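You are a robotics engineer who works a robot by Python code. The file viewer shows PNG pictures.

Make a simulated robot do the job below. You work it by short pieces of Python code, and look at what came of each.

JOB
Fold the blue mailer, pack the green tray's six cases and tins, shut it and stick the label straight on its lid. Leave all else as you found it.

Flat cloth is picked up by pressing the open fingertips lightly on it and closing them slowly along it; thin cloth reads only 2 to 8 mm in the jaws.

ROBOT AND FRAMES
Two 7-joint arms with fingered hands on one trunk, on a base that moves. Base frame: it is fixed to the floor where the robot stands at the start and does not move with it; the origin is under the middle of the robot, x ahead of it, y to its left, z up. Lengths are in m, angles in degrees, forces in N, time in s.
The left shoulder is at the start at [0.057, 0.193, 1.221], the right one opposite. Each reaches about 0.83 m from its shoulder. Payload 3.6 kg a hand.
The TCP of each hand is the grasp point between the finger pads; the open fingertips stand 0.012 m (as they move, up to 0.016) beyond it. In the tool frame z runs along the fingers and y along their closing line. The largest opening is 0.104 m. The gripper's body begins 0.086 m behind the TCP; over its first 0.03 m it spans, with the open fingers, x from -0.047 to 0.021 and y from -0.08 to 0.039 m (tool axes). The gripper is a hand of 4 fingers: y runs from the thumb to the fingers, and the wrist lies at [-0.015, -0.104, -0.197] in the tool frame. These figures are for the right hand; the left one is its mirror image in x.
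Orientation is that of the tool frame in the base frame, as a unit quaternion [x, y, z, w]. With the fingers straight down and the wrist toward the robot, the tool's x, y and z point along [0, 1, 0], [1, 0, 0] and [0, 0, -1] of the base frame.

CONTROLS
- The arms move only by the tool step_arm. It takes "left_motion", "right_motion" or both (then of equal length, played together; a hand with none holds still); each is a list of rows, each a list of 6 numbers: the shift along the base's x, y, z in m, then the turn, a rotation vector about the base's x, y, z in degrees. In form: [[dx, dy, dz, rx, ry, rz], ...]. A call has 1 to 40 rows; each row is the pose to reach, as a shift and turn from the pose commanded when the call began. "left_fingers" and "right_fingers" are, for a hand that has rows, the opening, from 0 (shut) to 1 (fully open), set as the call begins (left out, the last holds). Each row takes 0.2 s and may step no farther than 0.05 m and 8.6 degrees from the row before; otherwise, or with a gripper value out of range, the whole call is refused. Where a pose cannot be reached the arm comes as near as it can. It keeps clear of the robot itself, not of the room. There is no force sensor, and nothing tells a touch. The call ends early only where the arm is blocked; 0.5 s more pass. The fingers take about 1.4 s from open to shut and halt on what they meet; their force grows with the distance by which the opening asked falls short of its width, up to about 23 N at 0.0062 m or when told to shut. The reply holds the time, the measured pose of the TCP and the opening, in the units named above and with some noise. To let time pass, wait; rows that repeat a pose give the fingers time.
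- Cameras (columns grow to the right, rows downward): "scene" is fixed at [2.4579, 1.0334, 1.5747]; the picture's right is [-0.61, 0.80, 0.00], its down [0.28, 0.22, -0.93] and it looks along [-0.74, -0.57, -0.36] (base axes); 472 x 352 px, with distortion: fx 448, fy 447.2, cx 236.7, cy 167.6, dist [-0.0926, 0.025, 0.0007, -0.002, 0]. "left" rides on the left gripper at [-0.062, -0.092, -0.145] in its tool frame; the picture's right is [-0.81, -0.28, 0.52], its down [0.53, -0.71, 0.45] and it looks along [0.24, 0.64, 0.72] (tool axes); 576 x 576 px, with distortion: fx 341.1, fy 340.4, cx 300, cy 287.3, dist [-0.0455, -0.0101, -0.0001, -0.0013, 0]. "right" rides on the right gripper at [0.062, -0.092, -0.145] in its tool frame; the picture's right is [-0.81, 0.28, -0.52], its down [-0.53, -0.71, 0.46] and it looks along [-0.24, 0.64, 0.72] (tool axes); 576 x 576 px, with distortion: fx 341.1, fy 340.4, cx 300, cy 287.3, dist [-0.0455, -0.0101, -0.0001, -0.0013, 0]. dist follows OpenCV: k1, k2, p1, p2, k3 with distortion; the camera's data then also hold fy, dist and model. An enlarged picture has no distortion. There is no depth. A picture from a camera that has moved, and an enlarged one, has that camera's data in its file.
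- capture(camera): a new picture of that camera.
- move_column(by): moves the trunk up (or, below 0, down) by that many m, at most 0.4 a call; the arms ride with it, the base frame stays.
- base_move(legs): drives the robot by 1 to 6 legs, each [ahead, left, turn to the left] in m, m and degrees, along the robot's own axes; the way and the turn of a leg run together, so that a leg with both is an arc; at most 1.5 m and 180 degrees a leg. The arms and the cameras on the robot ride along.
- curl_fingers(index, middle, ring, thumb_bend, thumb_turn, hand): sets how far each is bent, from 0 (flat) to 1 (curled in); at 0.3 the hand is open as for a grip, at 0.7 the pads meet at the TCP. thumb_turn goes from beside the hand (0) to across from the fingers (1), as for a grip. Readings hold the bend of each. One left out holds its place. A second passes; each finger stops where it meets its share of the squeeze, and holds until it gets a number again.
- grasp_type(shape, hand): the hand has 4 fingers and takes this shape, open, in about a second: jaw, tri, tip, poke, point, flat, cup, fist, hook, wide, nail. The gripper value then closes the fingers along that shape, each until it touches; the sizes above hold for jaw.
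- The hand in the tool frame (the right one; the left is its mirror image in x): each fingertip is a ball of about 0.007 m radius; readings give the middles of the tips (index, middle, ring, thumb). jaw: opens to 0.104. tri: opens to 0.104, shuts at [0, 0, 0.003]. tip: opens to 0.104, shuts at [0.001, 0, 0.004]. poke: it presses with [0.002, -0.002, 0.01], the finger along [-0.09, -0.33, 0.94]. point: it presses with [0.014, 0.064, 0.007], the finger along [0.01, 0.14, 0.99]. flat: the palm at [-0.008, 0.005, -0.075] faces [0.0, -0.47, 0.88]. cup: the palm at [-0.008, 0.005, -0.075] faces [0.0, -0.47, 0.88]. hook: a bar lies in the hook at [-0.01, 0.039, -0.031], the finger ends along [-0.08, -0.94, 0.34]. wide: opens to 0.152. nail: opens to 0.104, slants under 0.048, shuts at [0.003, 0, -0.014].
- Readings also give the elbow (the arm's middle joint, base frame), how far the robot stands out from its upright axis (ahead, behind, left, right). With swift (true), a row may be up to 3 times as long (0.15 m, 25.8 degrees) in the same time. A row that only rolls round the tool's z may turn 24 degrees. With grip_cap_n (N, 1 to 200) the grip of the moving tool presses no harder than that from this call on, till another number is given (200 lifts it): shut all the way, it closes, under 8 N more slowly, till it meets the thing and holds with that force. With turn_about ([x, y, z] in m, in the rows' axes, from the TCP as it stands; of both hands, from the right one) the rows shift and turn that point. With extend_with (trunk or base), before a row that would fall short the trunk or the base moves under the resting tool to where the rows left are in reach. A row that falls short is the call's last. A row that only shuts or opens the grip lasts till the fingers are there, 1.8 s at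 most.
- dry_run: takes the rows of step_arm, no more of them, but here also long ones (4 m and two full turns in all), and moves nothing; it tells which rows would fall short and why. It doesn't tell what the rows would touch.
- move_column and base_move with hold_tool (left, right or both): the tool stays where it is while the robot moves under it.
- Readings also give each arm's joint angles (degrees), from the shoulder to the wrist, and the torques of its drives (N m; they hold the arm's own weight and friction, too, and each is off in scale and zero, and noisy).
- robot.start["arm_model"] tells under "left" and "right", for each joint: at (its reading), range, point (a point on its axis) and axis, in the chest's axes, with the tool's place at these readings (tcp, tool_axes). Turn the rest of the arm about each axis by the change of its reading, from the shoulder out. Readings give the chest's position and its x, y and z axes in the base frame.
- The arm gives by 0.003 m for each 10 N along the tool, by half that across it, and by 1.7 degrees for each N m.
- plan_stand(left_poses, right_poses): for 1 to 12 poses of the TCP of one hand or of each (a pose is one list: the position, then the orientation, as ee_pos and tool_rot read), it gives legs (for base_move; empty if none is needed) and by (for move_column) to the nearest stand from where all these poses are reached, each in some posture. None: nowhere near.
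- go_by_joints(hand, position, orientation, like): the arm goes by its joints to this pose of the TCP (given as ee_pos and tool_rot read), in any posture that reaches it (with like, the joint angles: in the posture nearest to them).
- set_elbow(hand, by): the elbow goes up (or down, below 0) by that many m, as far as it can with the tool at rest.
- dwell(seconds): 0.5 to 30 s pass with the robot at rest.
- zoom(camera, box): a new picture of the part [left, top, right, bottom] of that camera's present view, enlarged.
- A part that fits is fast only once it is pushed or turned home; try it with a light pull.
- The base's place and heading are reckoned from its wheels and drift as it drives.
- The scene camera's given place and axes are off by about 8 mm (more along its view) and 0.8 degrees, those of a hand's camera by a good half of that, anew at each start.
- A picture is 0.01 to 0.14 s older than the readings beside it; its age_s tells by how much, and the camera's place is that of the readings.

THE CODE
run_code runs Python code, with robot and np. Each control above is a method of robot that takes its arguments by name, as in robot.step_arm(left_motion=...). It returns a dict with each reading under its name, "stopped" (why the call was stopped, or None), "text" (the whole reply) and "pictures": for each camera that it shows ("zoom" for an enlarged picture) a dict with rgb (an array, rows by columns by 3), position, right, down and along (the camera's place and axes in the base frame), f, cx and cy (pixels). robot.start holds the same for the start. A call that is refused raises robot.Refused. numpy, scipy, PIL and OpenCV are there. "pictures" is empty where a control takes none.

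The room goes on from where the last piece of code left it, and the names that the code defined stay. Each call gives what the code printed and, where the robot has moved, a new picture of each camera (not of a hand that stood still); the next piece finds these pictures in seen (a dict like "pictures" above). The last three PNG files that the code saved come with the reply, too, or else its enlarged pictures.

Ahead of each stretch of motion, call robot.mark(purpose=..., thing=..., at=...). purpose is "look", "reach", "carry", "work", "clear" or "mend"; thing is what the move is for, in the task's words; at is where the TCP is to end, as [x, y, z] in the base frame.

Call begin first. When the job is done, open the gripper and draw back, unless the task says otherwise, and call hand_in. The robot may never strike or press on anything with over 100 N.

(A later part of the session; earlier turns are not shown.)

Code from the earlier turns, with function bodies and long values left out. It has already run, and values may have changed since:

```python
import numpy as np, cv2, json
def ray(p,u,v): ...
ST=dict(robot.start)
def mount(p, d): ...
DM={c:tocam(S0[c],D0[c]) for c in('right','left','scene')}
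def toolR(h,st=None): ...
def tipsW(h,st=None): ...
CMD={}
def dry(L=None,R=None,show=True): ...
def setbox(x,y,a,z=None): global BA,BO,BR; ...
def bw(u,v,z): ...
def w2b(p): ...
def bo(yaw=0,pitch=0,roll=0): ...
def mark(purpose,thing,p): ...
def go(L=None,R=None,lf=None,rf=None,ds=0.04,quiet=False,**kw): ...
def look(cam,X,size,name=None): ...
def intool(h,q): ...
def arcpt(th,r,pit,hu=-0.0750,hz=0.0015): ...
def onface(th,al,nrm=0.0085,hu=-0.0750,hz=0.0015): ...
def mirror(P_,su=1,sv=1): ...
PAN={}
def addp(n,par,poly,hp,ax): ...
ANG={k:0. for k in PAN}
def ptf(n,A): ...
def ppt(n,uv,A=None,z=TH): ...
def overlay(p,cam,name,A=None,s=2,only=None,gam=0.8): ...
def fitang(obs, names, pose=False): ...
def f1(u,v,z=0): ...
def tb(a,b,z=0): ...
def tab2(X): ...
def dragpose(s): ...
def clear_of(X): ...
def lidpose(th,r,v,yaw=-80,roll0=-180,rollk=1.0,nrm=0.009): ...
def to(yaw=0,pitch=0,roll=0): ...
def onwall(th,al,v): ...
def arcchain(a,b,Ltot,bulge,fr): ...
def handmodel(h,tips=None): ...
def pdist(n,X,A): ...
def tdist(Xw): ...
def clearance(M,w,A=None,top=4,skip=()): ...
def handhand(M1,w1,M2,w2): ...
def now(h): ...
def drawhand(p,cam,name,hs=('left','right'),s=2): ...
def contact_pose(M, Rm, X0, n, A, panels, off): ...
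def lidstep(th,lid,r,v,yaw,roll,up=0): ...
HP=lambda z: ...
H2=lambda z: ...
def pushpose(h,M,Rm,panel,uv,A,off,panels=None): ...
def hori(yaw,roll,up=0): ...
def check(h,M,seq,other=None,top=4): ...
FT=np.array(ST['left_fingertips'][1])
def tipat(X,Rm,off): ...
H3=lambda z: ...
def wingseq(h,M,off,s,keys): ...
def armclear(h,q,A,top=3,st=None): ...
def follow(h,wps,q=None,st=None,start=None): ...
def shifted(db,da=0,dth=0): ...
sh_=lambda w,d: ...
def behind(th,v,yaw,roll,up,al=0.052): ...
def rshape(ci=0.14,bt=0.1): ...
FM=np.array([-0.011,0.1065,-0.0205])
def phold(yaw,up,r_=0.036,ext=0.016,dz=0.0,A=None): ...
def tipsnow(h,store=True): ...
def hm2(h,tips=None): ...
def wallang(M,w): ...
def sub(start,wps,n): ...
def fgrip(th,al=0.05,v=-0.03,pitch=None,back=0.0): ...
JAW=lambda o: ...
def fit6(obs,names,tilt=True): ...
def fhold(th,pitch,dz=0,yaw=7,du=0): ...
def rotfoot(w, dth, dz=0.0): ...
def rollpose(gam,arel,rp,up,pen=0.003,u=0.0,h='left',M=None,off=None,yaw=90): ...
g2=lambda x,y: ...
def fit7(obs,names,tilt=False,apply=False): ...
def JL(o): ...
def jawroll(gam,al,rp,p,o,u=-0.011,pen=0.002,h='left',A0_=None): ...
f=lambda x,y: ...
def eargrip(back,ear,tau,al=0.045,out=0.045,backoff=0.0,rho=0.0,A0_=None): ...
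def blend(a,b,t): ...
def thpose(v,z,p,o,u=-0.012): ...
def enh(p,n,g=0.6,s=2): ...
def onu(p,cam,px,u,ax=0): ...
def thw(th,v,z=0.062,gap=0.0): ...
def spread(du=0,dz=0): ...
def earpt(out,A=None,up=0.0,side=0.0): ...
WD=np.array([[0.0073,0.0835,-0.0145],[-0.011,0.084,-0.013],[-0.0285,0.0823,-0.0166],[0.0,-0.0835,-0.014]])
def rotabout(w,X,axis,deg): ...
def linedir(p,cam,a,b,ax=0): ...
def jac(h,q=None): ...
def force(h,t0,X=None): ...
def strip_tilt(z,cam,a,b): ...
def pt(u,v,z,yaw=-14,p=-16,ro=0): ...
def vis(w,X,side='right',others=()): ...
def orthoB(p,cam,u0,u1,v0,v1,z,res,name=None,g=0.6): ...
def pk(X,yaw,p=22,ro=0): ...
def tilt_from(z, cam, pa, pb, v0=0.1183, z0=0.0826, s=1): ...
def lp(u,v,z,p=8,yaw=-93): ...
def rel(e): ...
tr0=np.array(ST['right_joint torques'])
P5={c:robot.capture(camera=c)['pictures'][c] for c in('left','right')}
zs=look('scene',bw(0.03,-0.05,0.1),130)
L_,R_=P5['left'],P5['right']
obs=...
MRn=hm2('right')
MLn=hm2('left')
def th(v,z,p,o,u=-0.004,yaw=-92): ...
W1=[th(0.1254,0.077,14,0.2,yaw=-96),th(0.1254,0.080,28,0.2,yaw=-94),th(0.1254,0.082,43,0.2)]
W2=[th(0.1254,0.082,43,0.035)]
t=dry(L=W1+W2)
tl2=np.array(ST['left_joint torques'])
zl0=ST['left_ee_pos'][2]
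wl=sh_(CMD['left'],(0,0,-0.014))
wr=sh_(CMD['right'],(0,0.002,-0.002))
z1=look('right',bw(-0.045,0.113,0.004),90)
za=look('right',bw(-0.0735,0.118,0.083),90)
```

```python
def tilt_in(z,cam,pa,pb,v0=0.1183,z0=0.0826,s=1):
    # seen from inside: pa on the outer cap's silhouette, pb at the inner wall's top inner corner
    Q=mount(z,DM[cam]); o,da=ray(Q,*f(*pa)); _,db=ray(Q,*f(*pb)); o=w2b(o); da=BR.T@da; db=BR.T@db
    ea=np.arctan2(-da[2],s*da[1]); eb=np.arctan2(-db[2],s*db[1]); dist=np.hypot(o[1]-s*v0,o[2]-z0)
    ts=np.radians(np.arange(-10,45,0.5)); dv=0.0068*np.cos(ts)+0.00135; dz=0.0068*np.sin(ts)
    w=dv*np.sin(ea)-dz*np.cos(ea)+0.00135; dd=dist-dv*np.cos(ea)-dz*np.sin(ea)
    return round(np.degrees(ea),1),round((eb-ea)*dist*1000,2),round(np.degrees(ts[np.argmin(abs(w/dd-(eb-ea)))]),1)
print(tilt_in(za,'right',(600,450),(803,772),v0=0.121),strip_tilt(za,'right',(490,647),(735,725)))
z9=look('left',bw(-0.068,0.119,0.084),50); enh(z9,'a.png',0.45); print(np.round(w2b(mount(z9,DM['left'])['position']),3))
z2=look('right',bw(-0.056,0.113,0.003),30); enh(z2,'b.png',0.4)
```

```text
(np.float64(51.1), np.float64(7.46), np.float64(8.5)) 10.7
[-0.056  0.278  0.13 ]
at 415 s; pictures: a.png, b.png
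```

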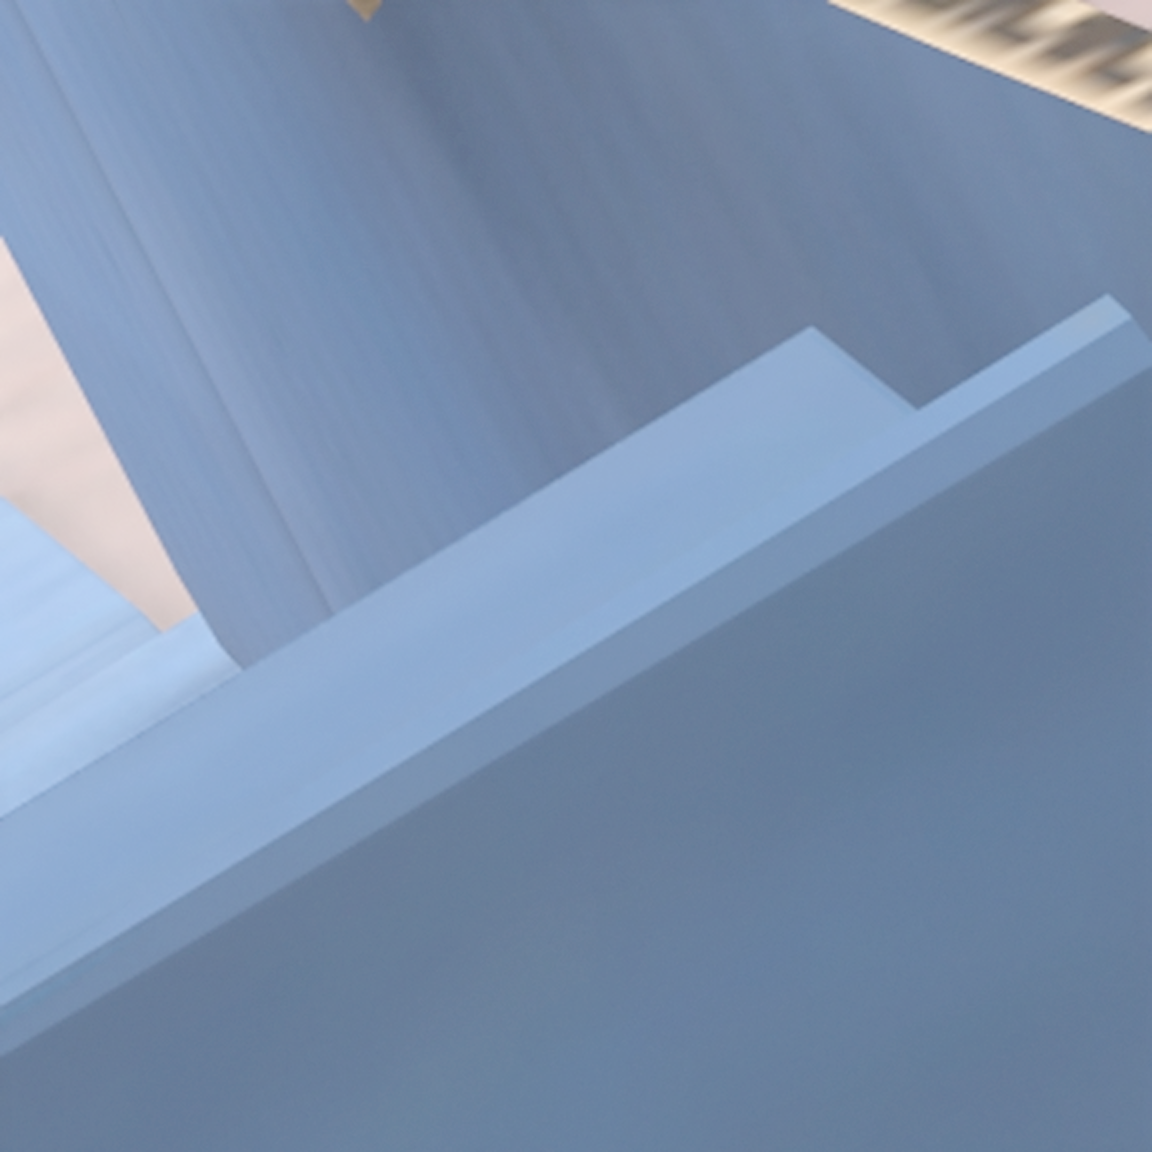

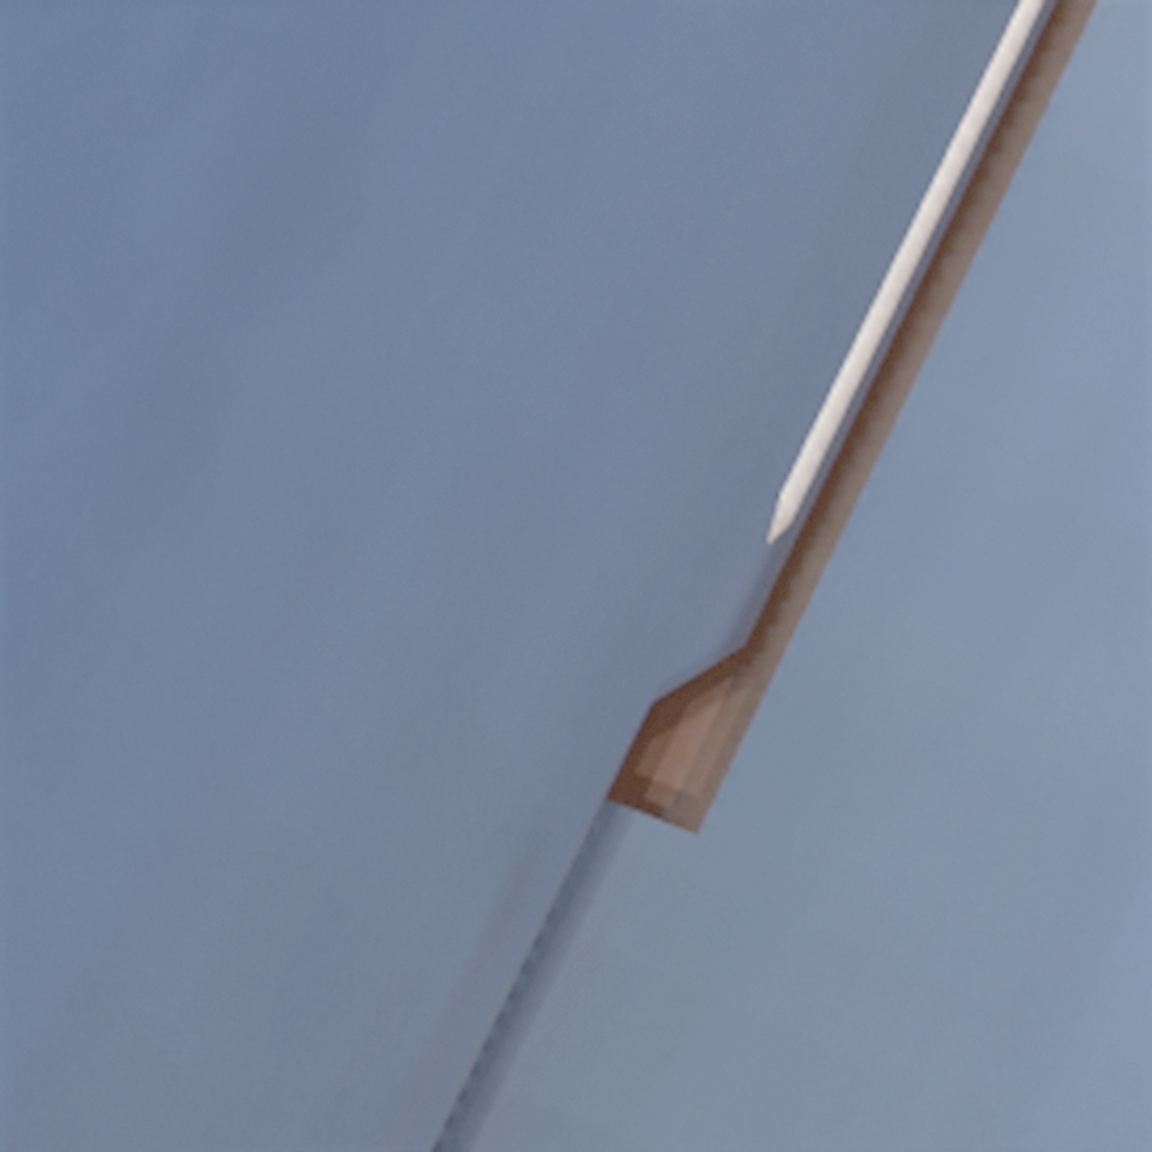

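```python
print('left cam',tilt_from(z9,'left',(576,710),(455,538),v0=0.121))
zl0=ST['left_ee_pos'][2]; wl=sh_(CMD['left'],(0,0.001,-0.011))
mark('work','top of the left side wall of the blue mailer',wl[0])
go(L=sub(CMD['left'],[wl],3))
print(np.round(w2b(tipsW('left')),4),'FL',force('left',tl2),'dz',round(ST['left_ee_pos'][2]-zl0,4))
z2=look('right',bw(-0.056,0.113,0.003),30); za=look('right',bw(-0.0735,0.118,0.083),90); enh(za,'b.png',0.5); enh(z2,'a.png',0.4)
z9=look('left',bw(-0.068,0.119,0.084),50); enh(z9,'c.png',0.45)
```

```text
left cam (np.float64(16.8), np.float64(4.12), np.float64(5.5))
left t 416.3 box [-0.003   0.124   0.0816] err mm [ 1.1  2.7 15.7] deg [-1.4 -0.4 -0.1] open 0.0107 bend [0.66, 0.66, 0.69, 0.66, 1.0]
   q [12.9, 20.3, 15.5, 122.4, -94.2, 47.7, 121.7] tau [-6.51, 4.3, -0.47, -6.38, -3.84, 1.96, -0.25]
   tips [[-0.0062, 0.0123, 0.0046], [0.0107, 0.0123, 0.0041], [0.0276, 0.0094, 0.0003], [-0.0006, -0.0058, 0.0007]]
[[-0.0097  0.1122  0.0869]
 [ 0.0072  0.112   0.0874]
 [ 0.0242  0.1161  0.0882]
 [-0.0035  0.1277  0.077 ]] FL [  4.1  -6.9 -31.7] dz -0.0029
at 416 s; pictures: scene, b.png, a.png, c.png
```

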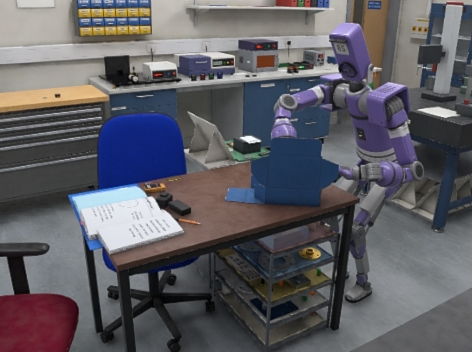

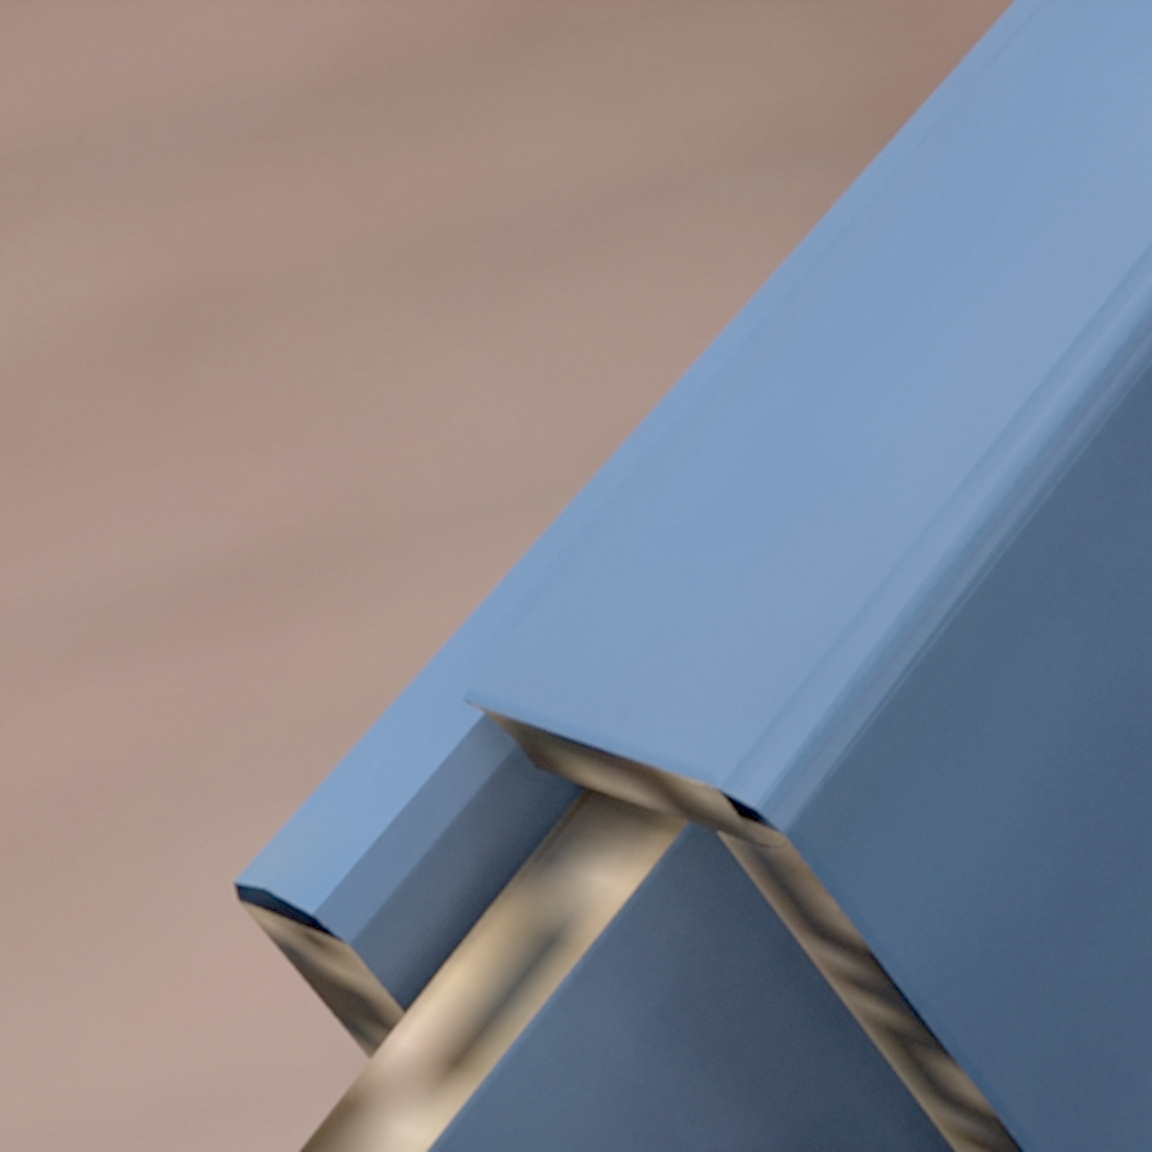

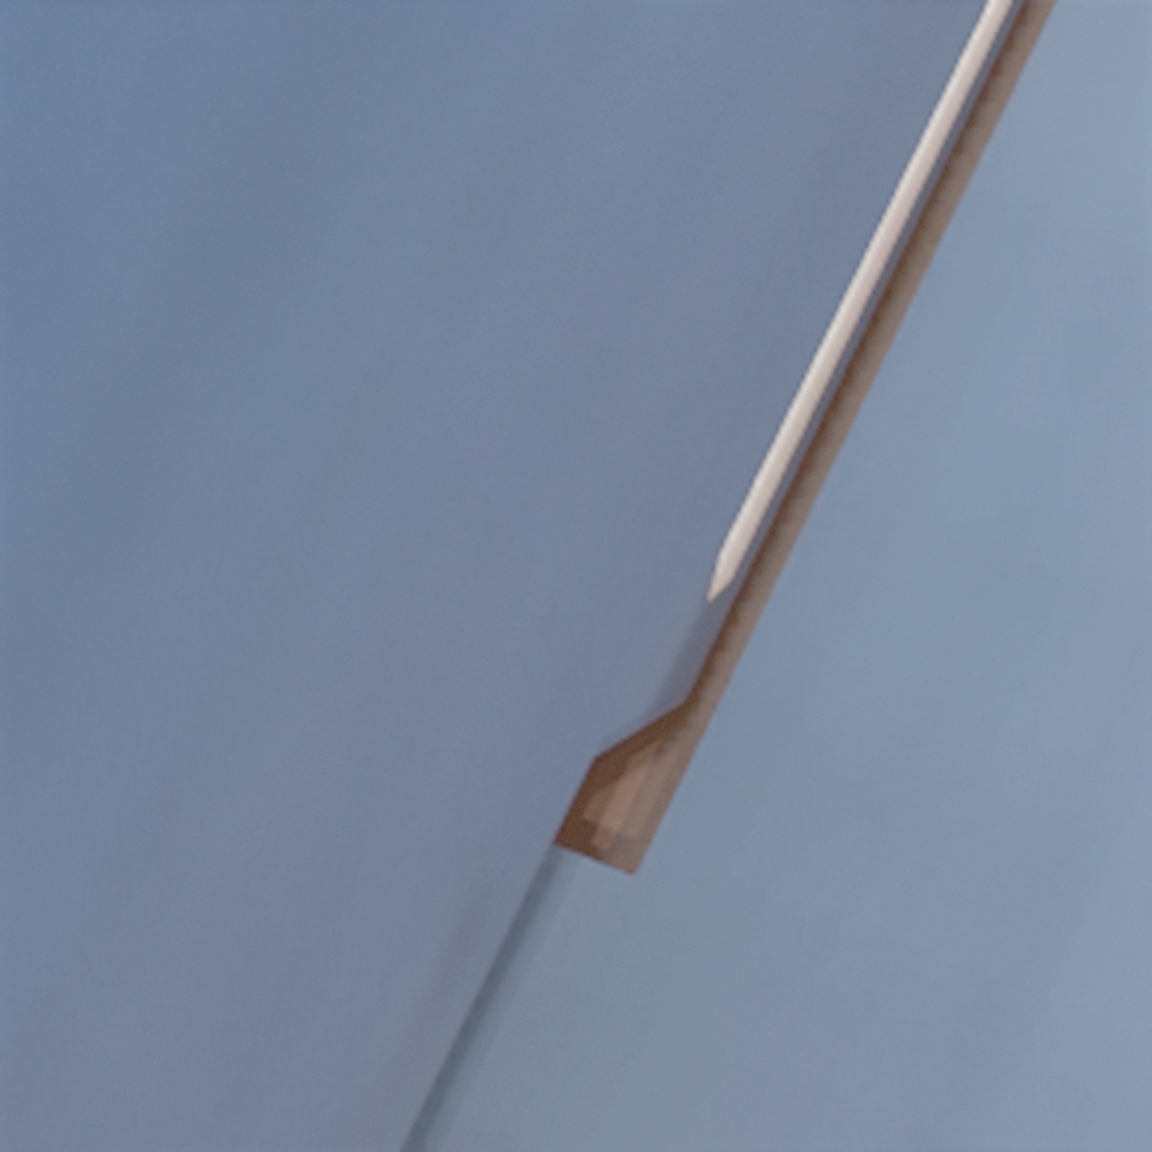

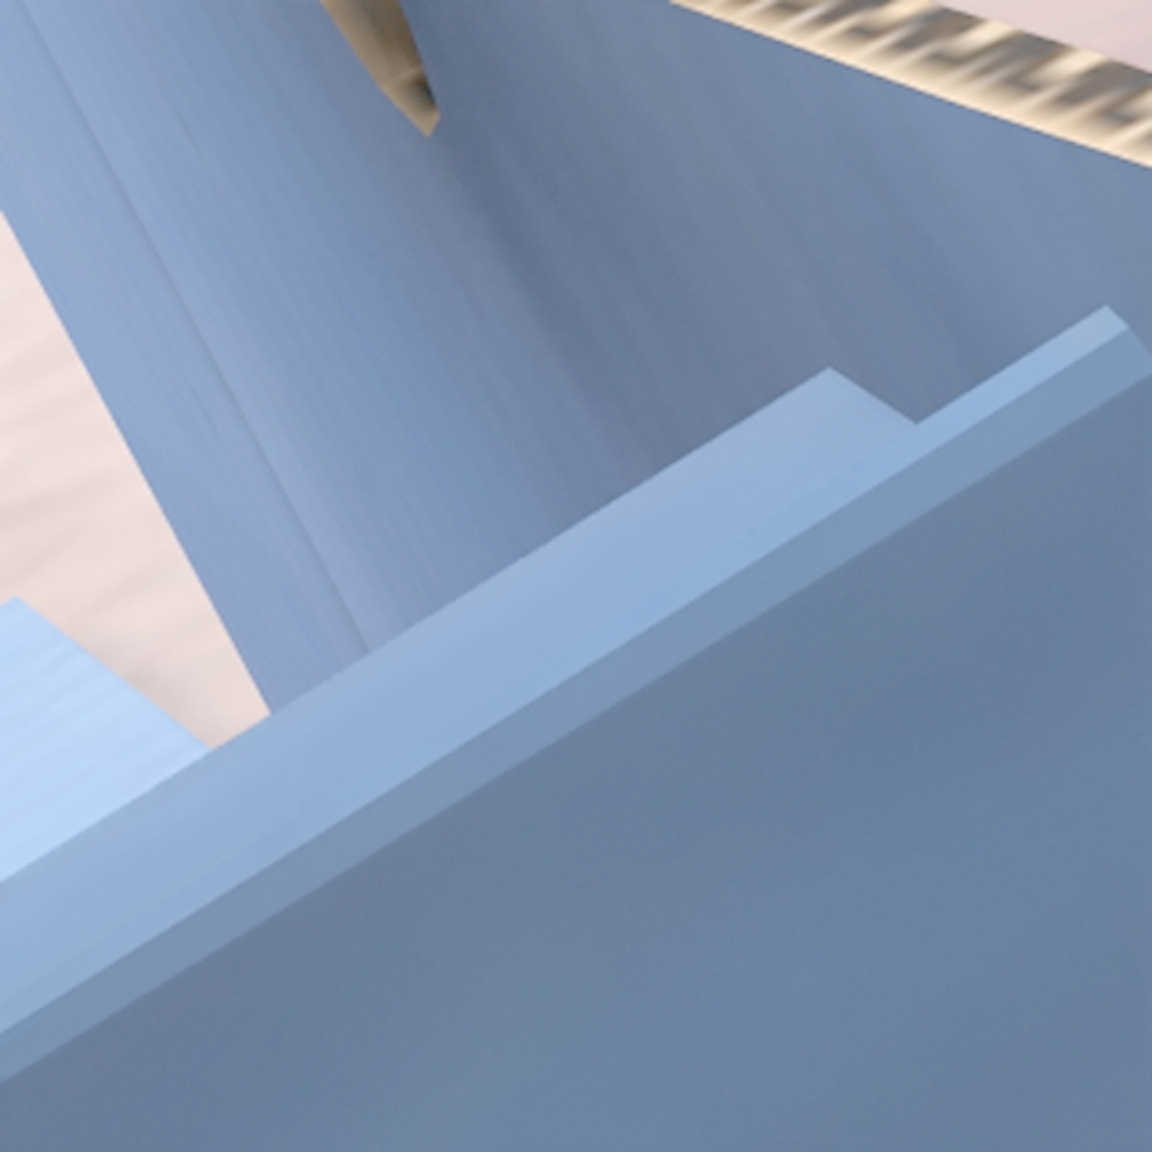

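```python
print('left cam',tilt_from(z9,'left',(576,730),(470,590),v0=0.121),'right cam',tilt_in(za,'right',(600,475),(788,833),v0=0.121))
pL=np.array(ST['left_ee_pos']); wl1=(pL+BR@[0,0,0.001],CMD['left'][1]); wl2=(pL+BR@[-0.003,0.012,0.03],CMD['left'][1])
wr=sh_(CMD['right'],(0,-0.022,0.008))
mark('clear','left side wall of the blue mailer',wl2[0])
go(R=[wr],quiet=True)
go(L=sub(CMD['left'],[wl1],2)+sub(wl1,[wl2],2),lf=0.2)
z2=look('right',bw(-0.045,0.113,0.003),90); za=look('right',bw(-0.0735,0.118,0.083),90); enh(za,'b.png',0.5); enh(z2,'a.png',0.4)
z9=look('left',bw(-0.068,0.119,0.084),50); enh(z9,'c.png',0.45)
```

```text
left cam (np.float64(15.0), np.float64(3.44), np.float64(1.5000000000000002)) right cam (np.float64(51.2), np.float64(7.56), np.float64(7.5))
left t 418.3 box [-0.0048  0.1348  0.1095] err mm [ 1.2 -1.2 -2.1] deg [0.3 0.2 0.1] open 0.0195 bend [0.62, 0.62, 0.62, 0.63, 1.0]
   q [11.9, 23.1, 18.1, 128.5, -97.3, 49.5, 131.4] tau [2.89, 5.27, 2.88, 5.19, 0.66, -0.7, 0.01]
   tips [[-0.0054, 0.0167, 0.0041], [0.0108, 0.0164, 0.0035], [0.0276, 0.0183, -0.0001], [-0.0002, -0.017, 0.0029]]
at 418 s; pictures: scene, right, left, b.png, a.png, c.png
```

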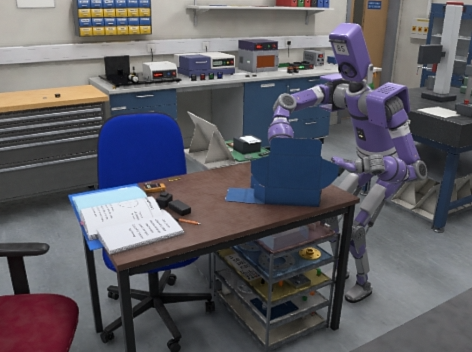

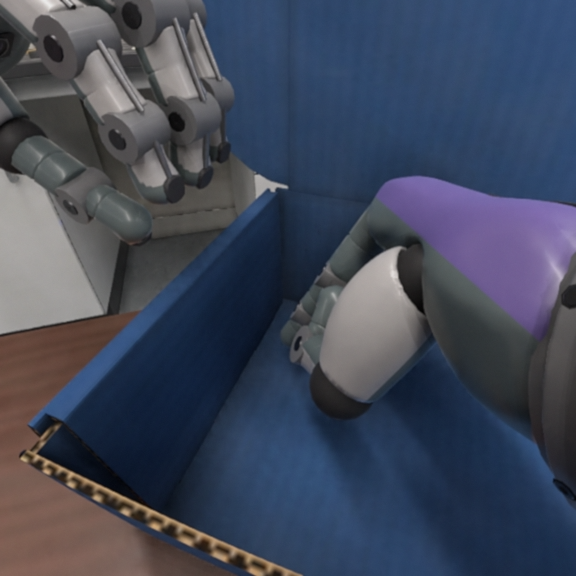

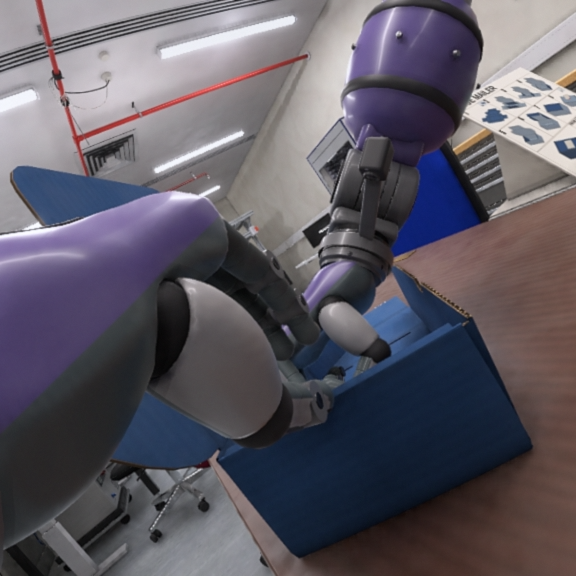

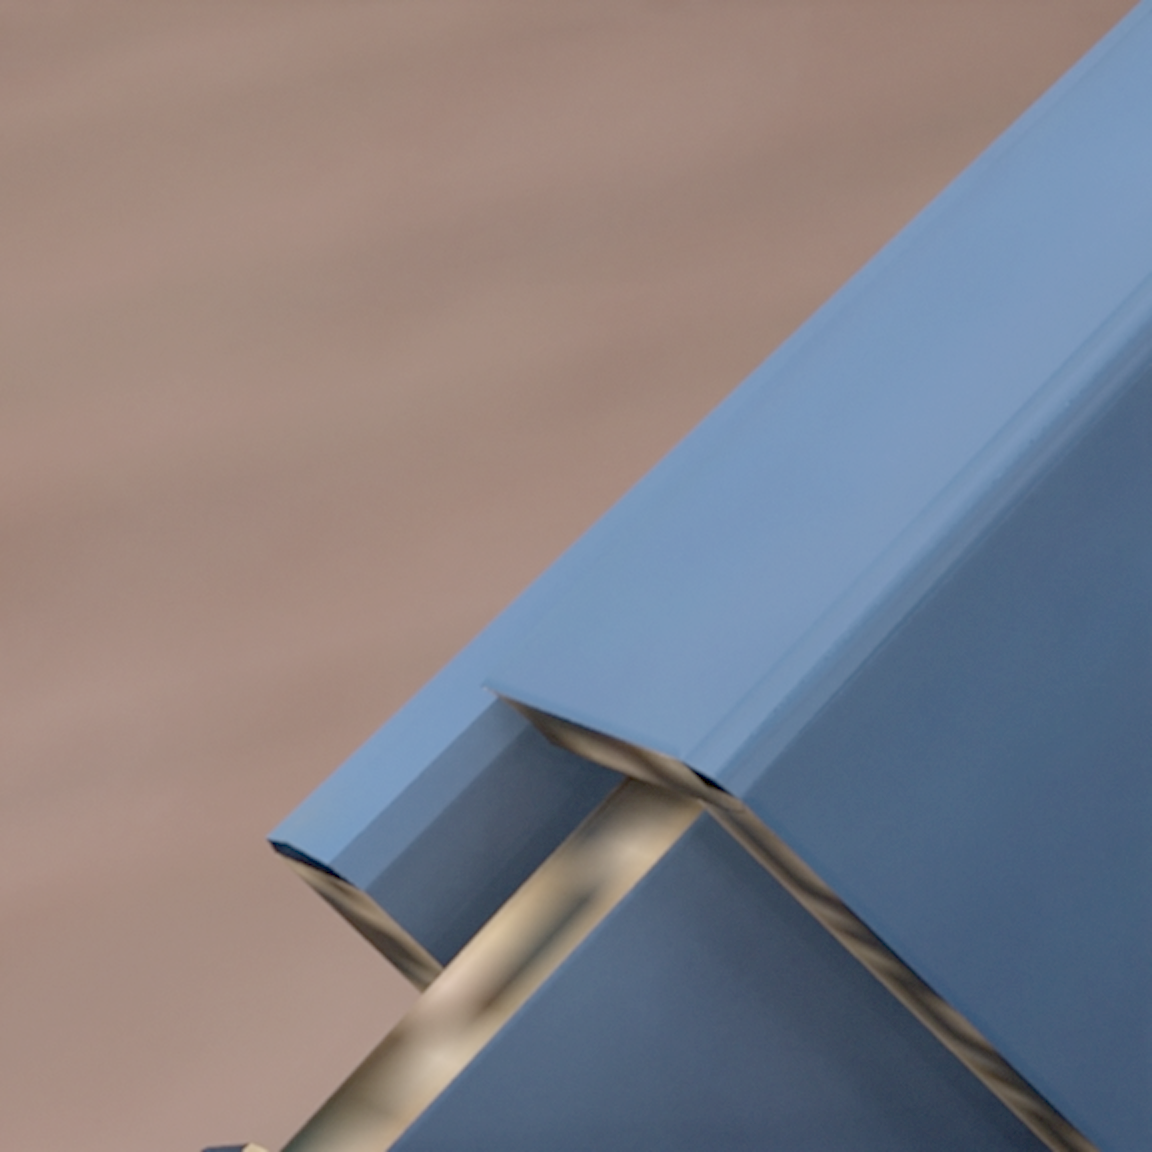

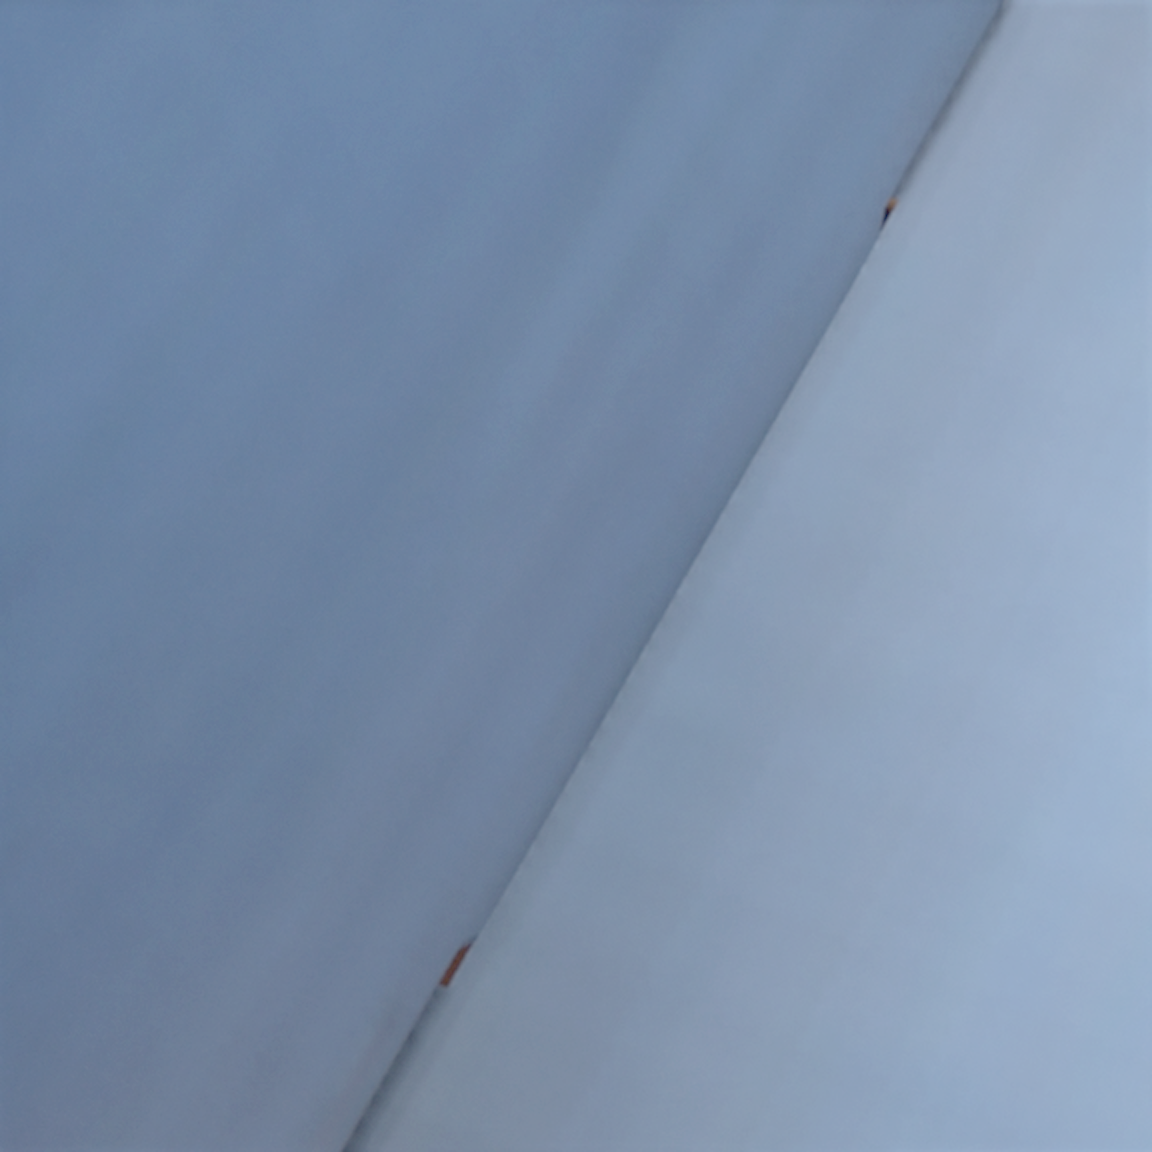

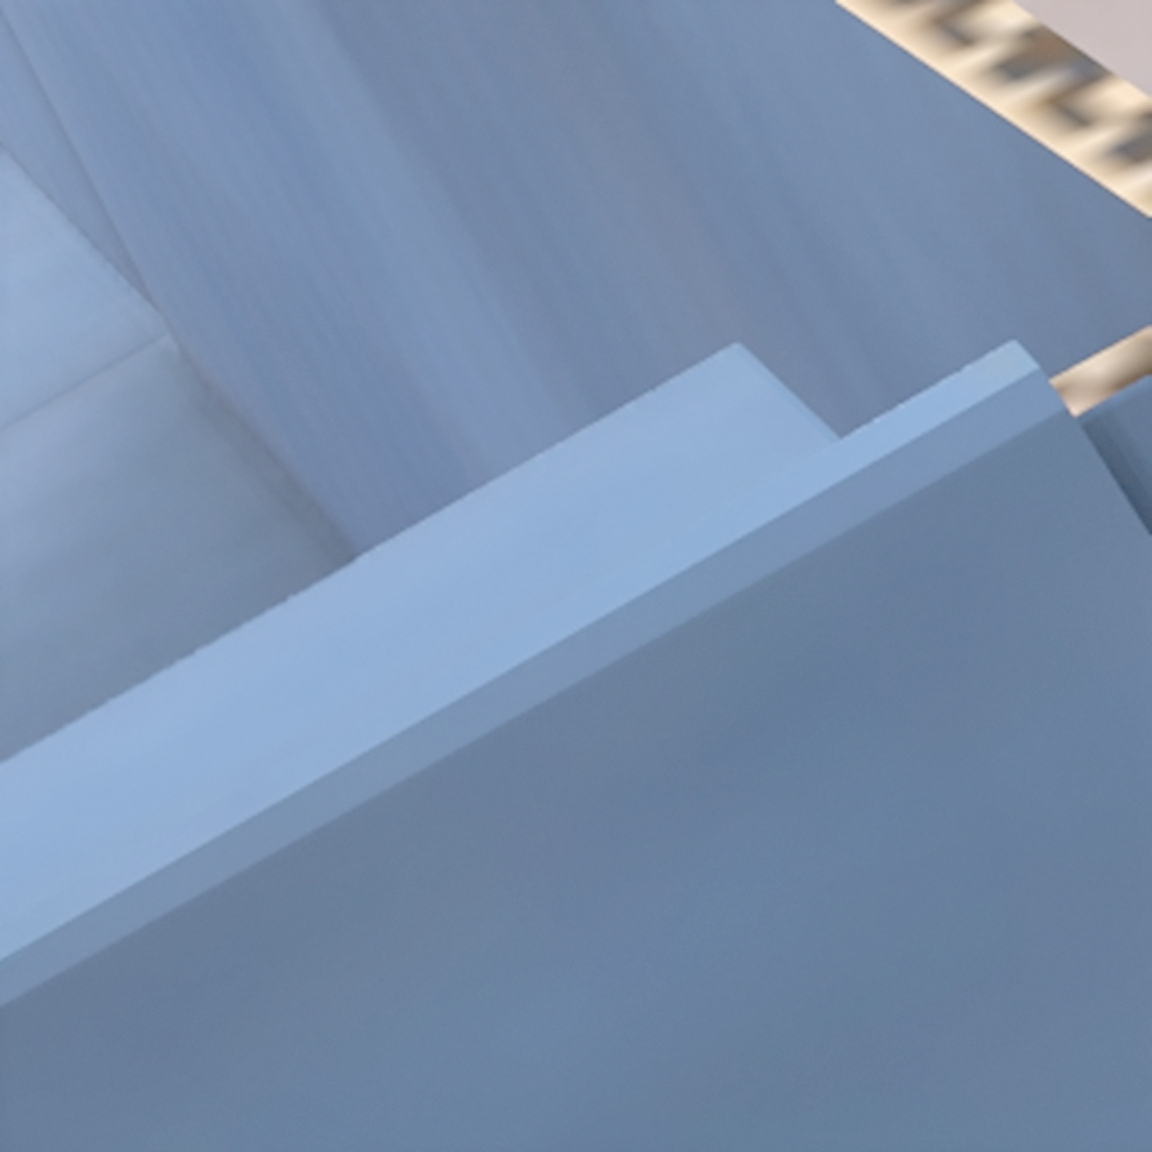

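```python
z2=look('right',bw(0.04,0.113,0.003),90); enh(z2,'a.png',0.4)
import linecache
ks=[k for k in linecache.cache if k.startswith('code')]; ks.sort(key=lambda k:int(k[4:])); print(len(ks),ks[:3],ks[-3:])
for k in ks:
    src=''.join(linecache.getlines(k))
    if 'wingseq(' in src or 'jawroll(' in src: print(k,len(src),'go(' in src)
```

```text
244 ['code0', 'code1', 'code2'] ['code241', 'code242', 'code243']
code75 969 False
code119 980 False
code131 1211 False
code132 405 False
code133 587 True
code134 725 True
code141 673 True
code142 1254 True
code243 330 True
at 418 s; pictures: a.png
```

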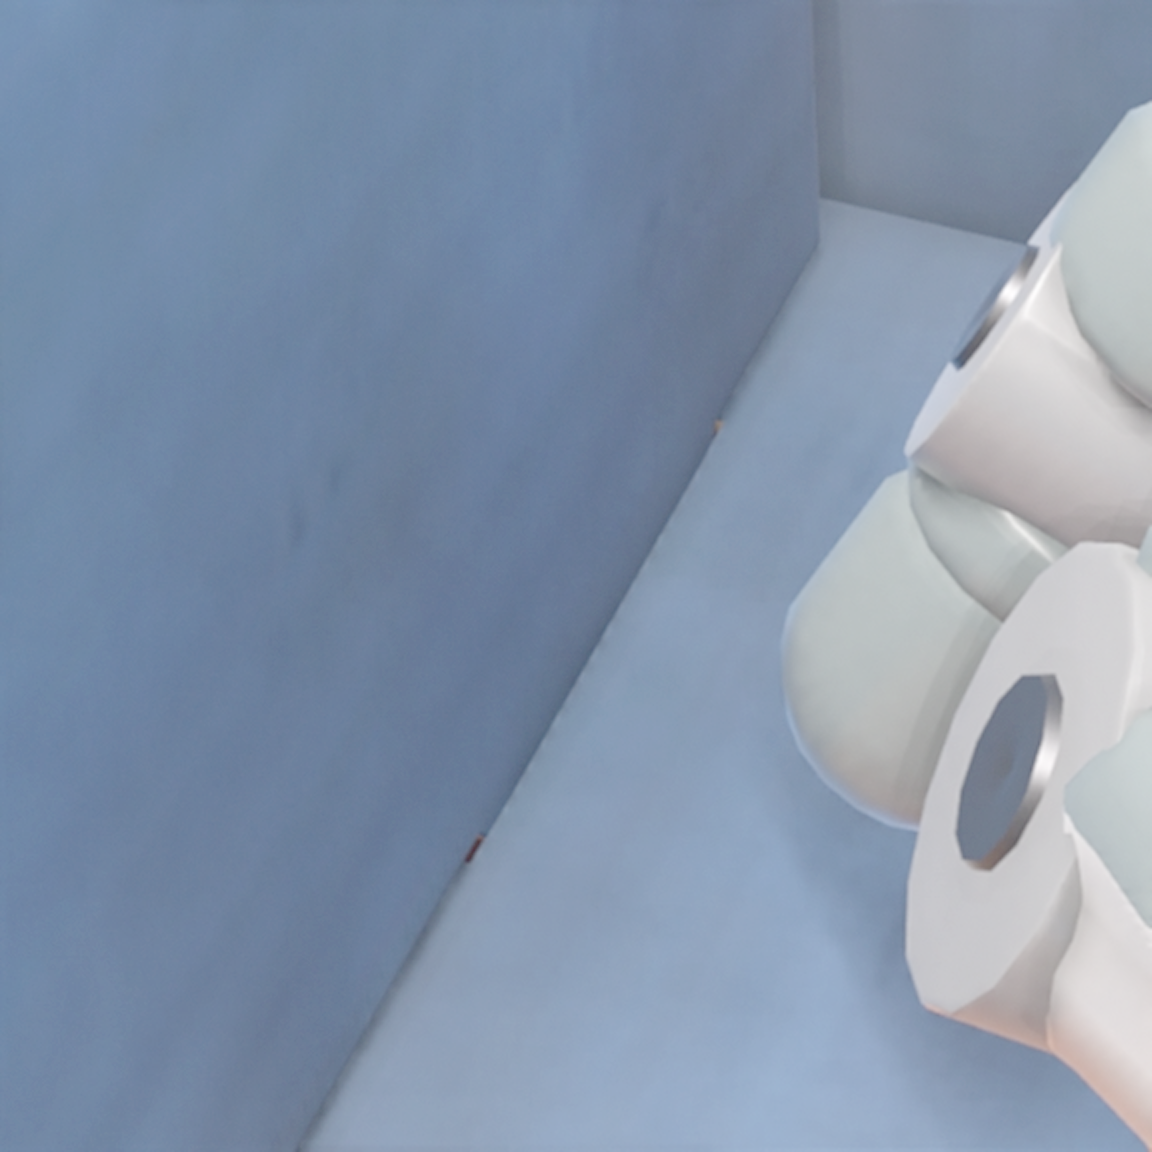

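```python
import inspect
for n in PAN: print(n,PAN[n]['par'],np.round(PAN[n]['poly'],4).tolist())
print(WD,FT,FM)
P={c:robot.capture(camera=c)['pictures'][c] for c in('scene','left','right')}
ANG.update(stL=86,iwL=94)
for c in P: overlay(P[c],c,c+'_o.png')
```

```text
base None [[-0.0757, -0.1183], [-0.0757, 0.1183], [0.0757, 0.1183], [0.0757, -0.1183]]
front base [[-0.0757, -0.1153], [-0.0757, 0.1153], [-0.1577, 0.1153], [-0.1577, 0.011], [-0.148, 0.0], [-0.1577, -0.011], [-0.1577, -0.1153]]
back base [[0.0757, -0.1153], [0.0757, 0.1153], [0.157, 0.1153], [0.157, -0.1153]]
lid back [[0.157, -0.1075], [0.157, 0.1075], [0.3065, 0.1075], [0.3065, -0.1075]]
tuck lid [[0.3065, -0.1027], [0.3065, 0.1027], [0.365, 0.1027], [0.378, 0.097], [0.383, 0.084], [0.383, -0.084], [0.378, -0.097], [0.365, -0.1027]]
efL front [[-0.079, 0.1153], [-0.079, 0.184], [-0.083, 0.1878], [-0.14, 0.1878], [-0.152, 0.163], [-0.1552, 0.1153]]
ebL back [[0.079, 0.1153], [0.079, 0.184], [0.083, 0.1878], [0.14, 0.1878], [0.152, 0.163], [0.1552, 0.1153]]
owL base [[-0.078, 0.1183], [0.078, 0.1183], [0.078, 0.2005], [-0.078, 0.2005]]
stL owL [[-0.0735, 0.2005], [0.0735, 0.2005], [0.0735, 0.2068], [-0.0735, 0.2068]]
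iwL stL [[-0.0735, 0.2068], [0.0735, 0.2068], [0.0712, 0.2857], [-0.0712, 0.2857]]
dfL lid [[0.159, 0.1075], [0.163, 0.122], [0.176, 0.143], [0.197, 0.163], [0.222, 0.1794], [0.275, 0.1794], [0.301, 0.1075]]
efR front [[-0.079, -0.1153], [-0.079, -0.184], [-0.083, -0.1878], [-0.14, -0.1878], [-0.152, -0.163], [-0.1552, -0.1153]]
ebR back [[0.079, -0.1153], [0.079, -0.184], [0.083, -0.1878], [0.14, -0.1878], [0.152, -0.163], [0.1552, -0.1153]]
owR base [[-0.078, -0.1183], [0.078, -0.1183], [0.078, -0.2005], [-0.078, -0.2005]]
stR owR [[-0.0735, -0.2005], [0.0735, -0.2005], [0.0735, -0.2068], [-0.0735, -0.2068]]
iwR stR [[-0.0735, -0.2068], [0.0735, -0.2068], [0.0712, -0.2857], [-0.0712, -0.2857]]
dfR lid [[0.159, -0.1075], [0.163, -0.122], [0.176, -0.143], [0.197, -0.163], [0.222, -0.1794], [0.275, -0.1794], [0.301, -0.1075]]
[[ 0.0073  0.0835 -0.0145]
 [-0.011   0.084  -0.013 ]
 [-0.0285  0.0823 -0.0166]
 [ 0.     -0.0835 -0.014 ]] [ 0.0107  0.1067 -0.0193] [-0.011   0.1065 -0.0205]
at 418 s; pictures: scene_o.png, left_o.png, right_o.png
```

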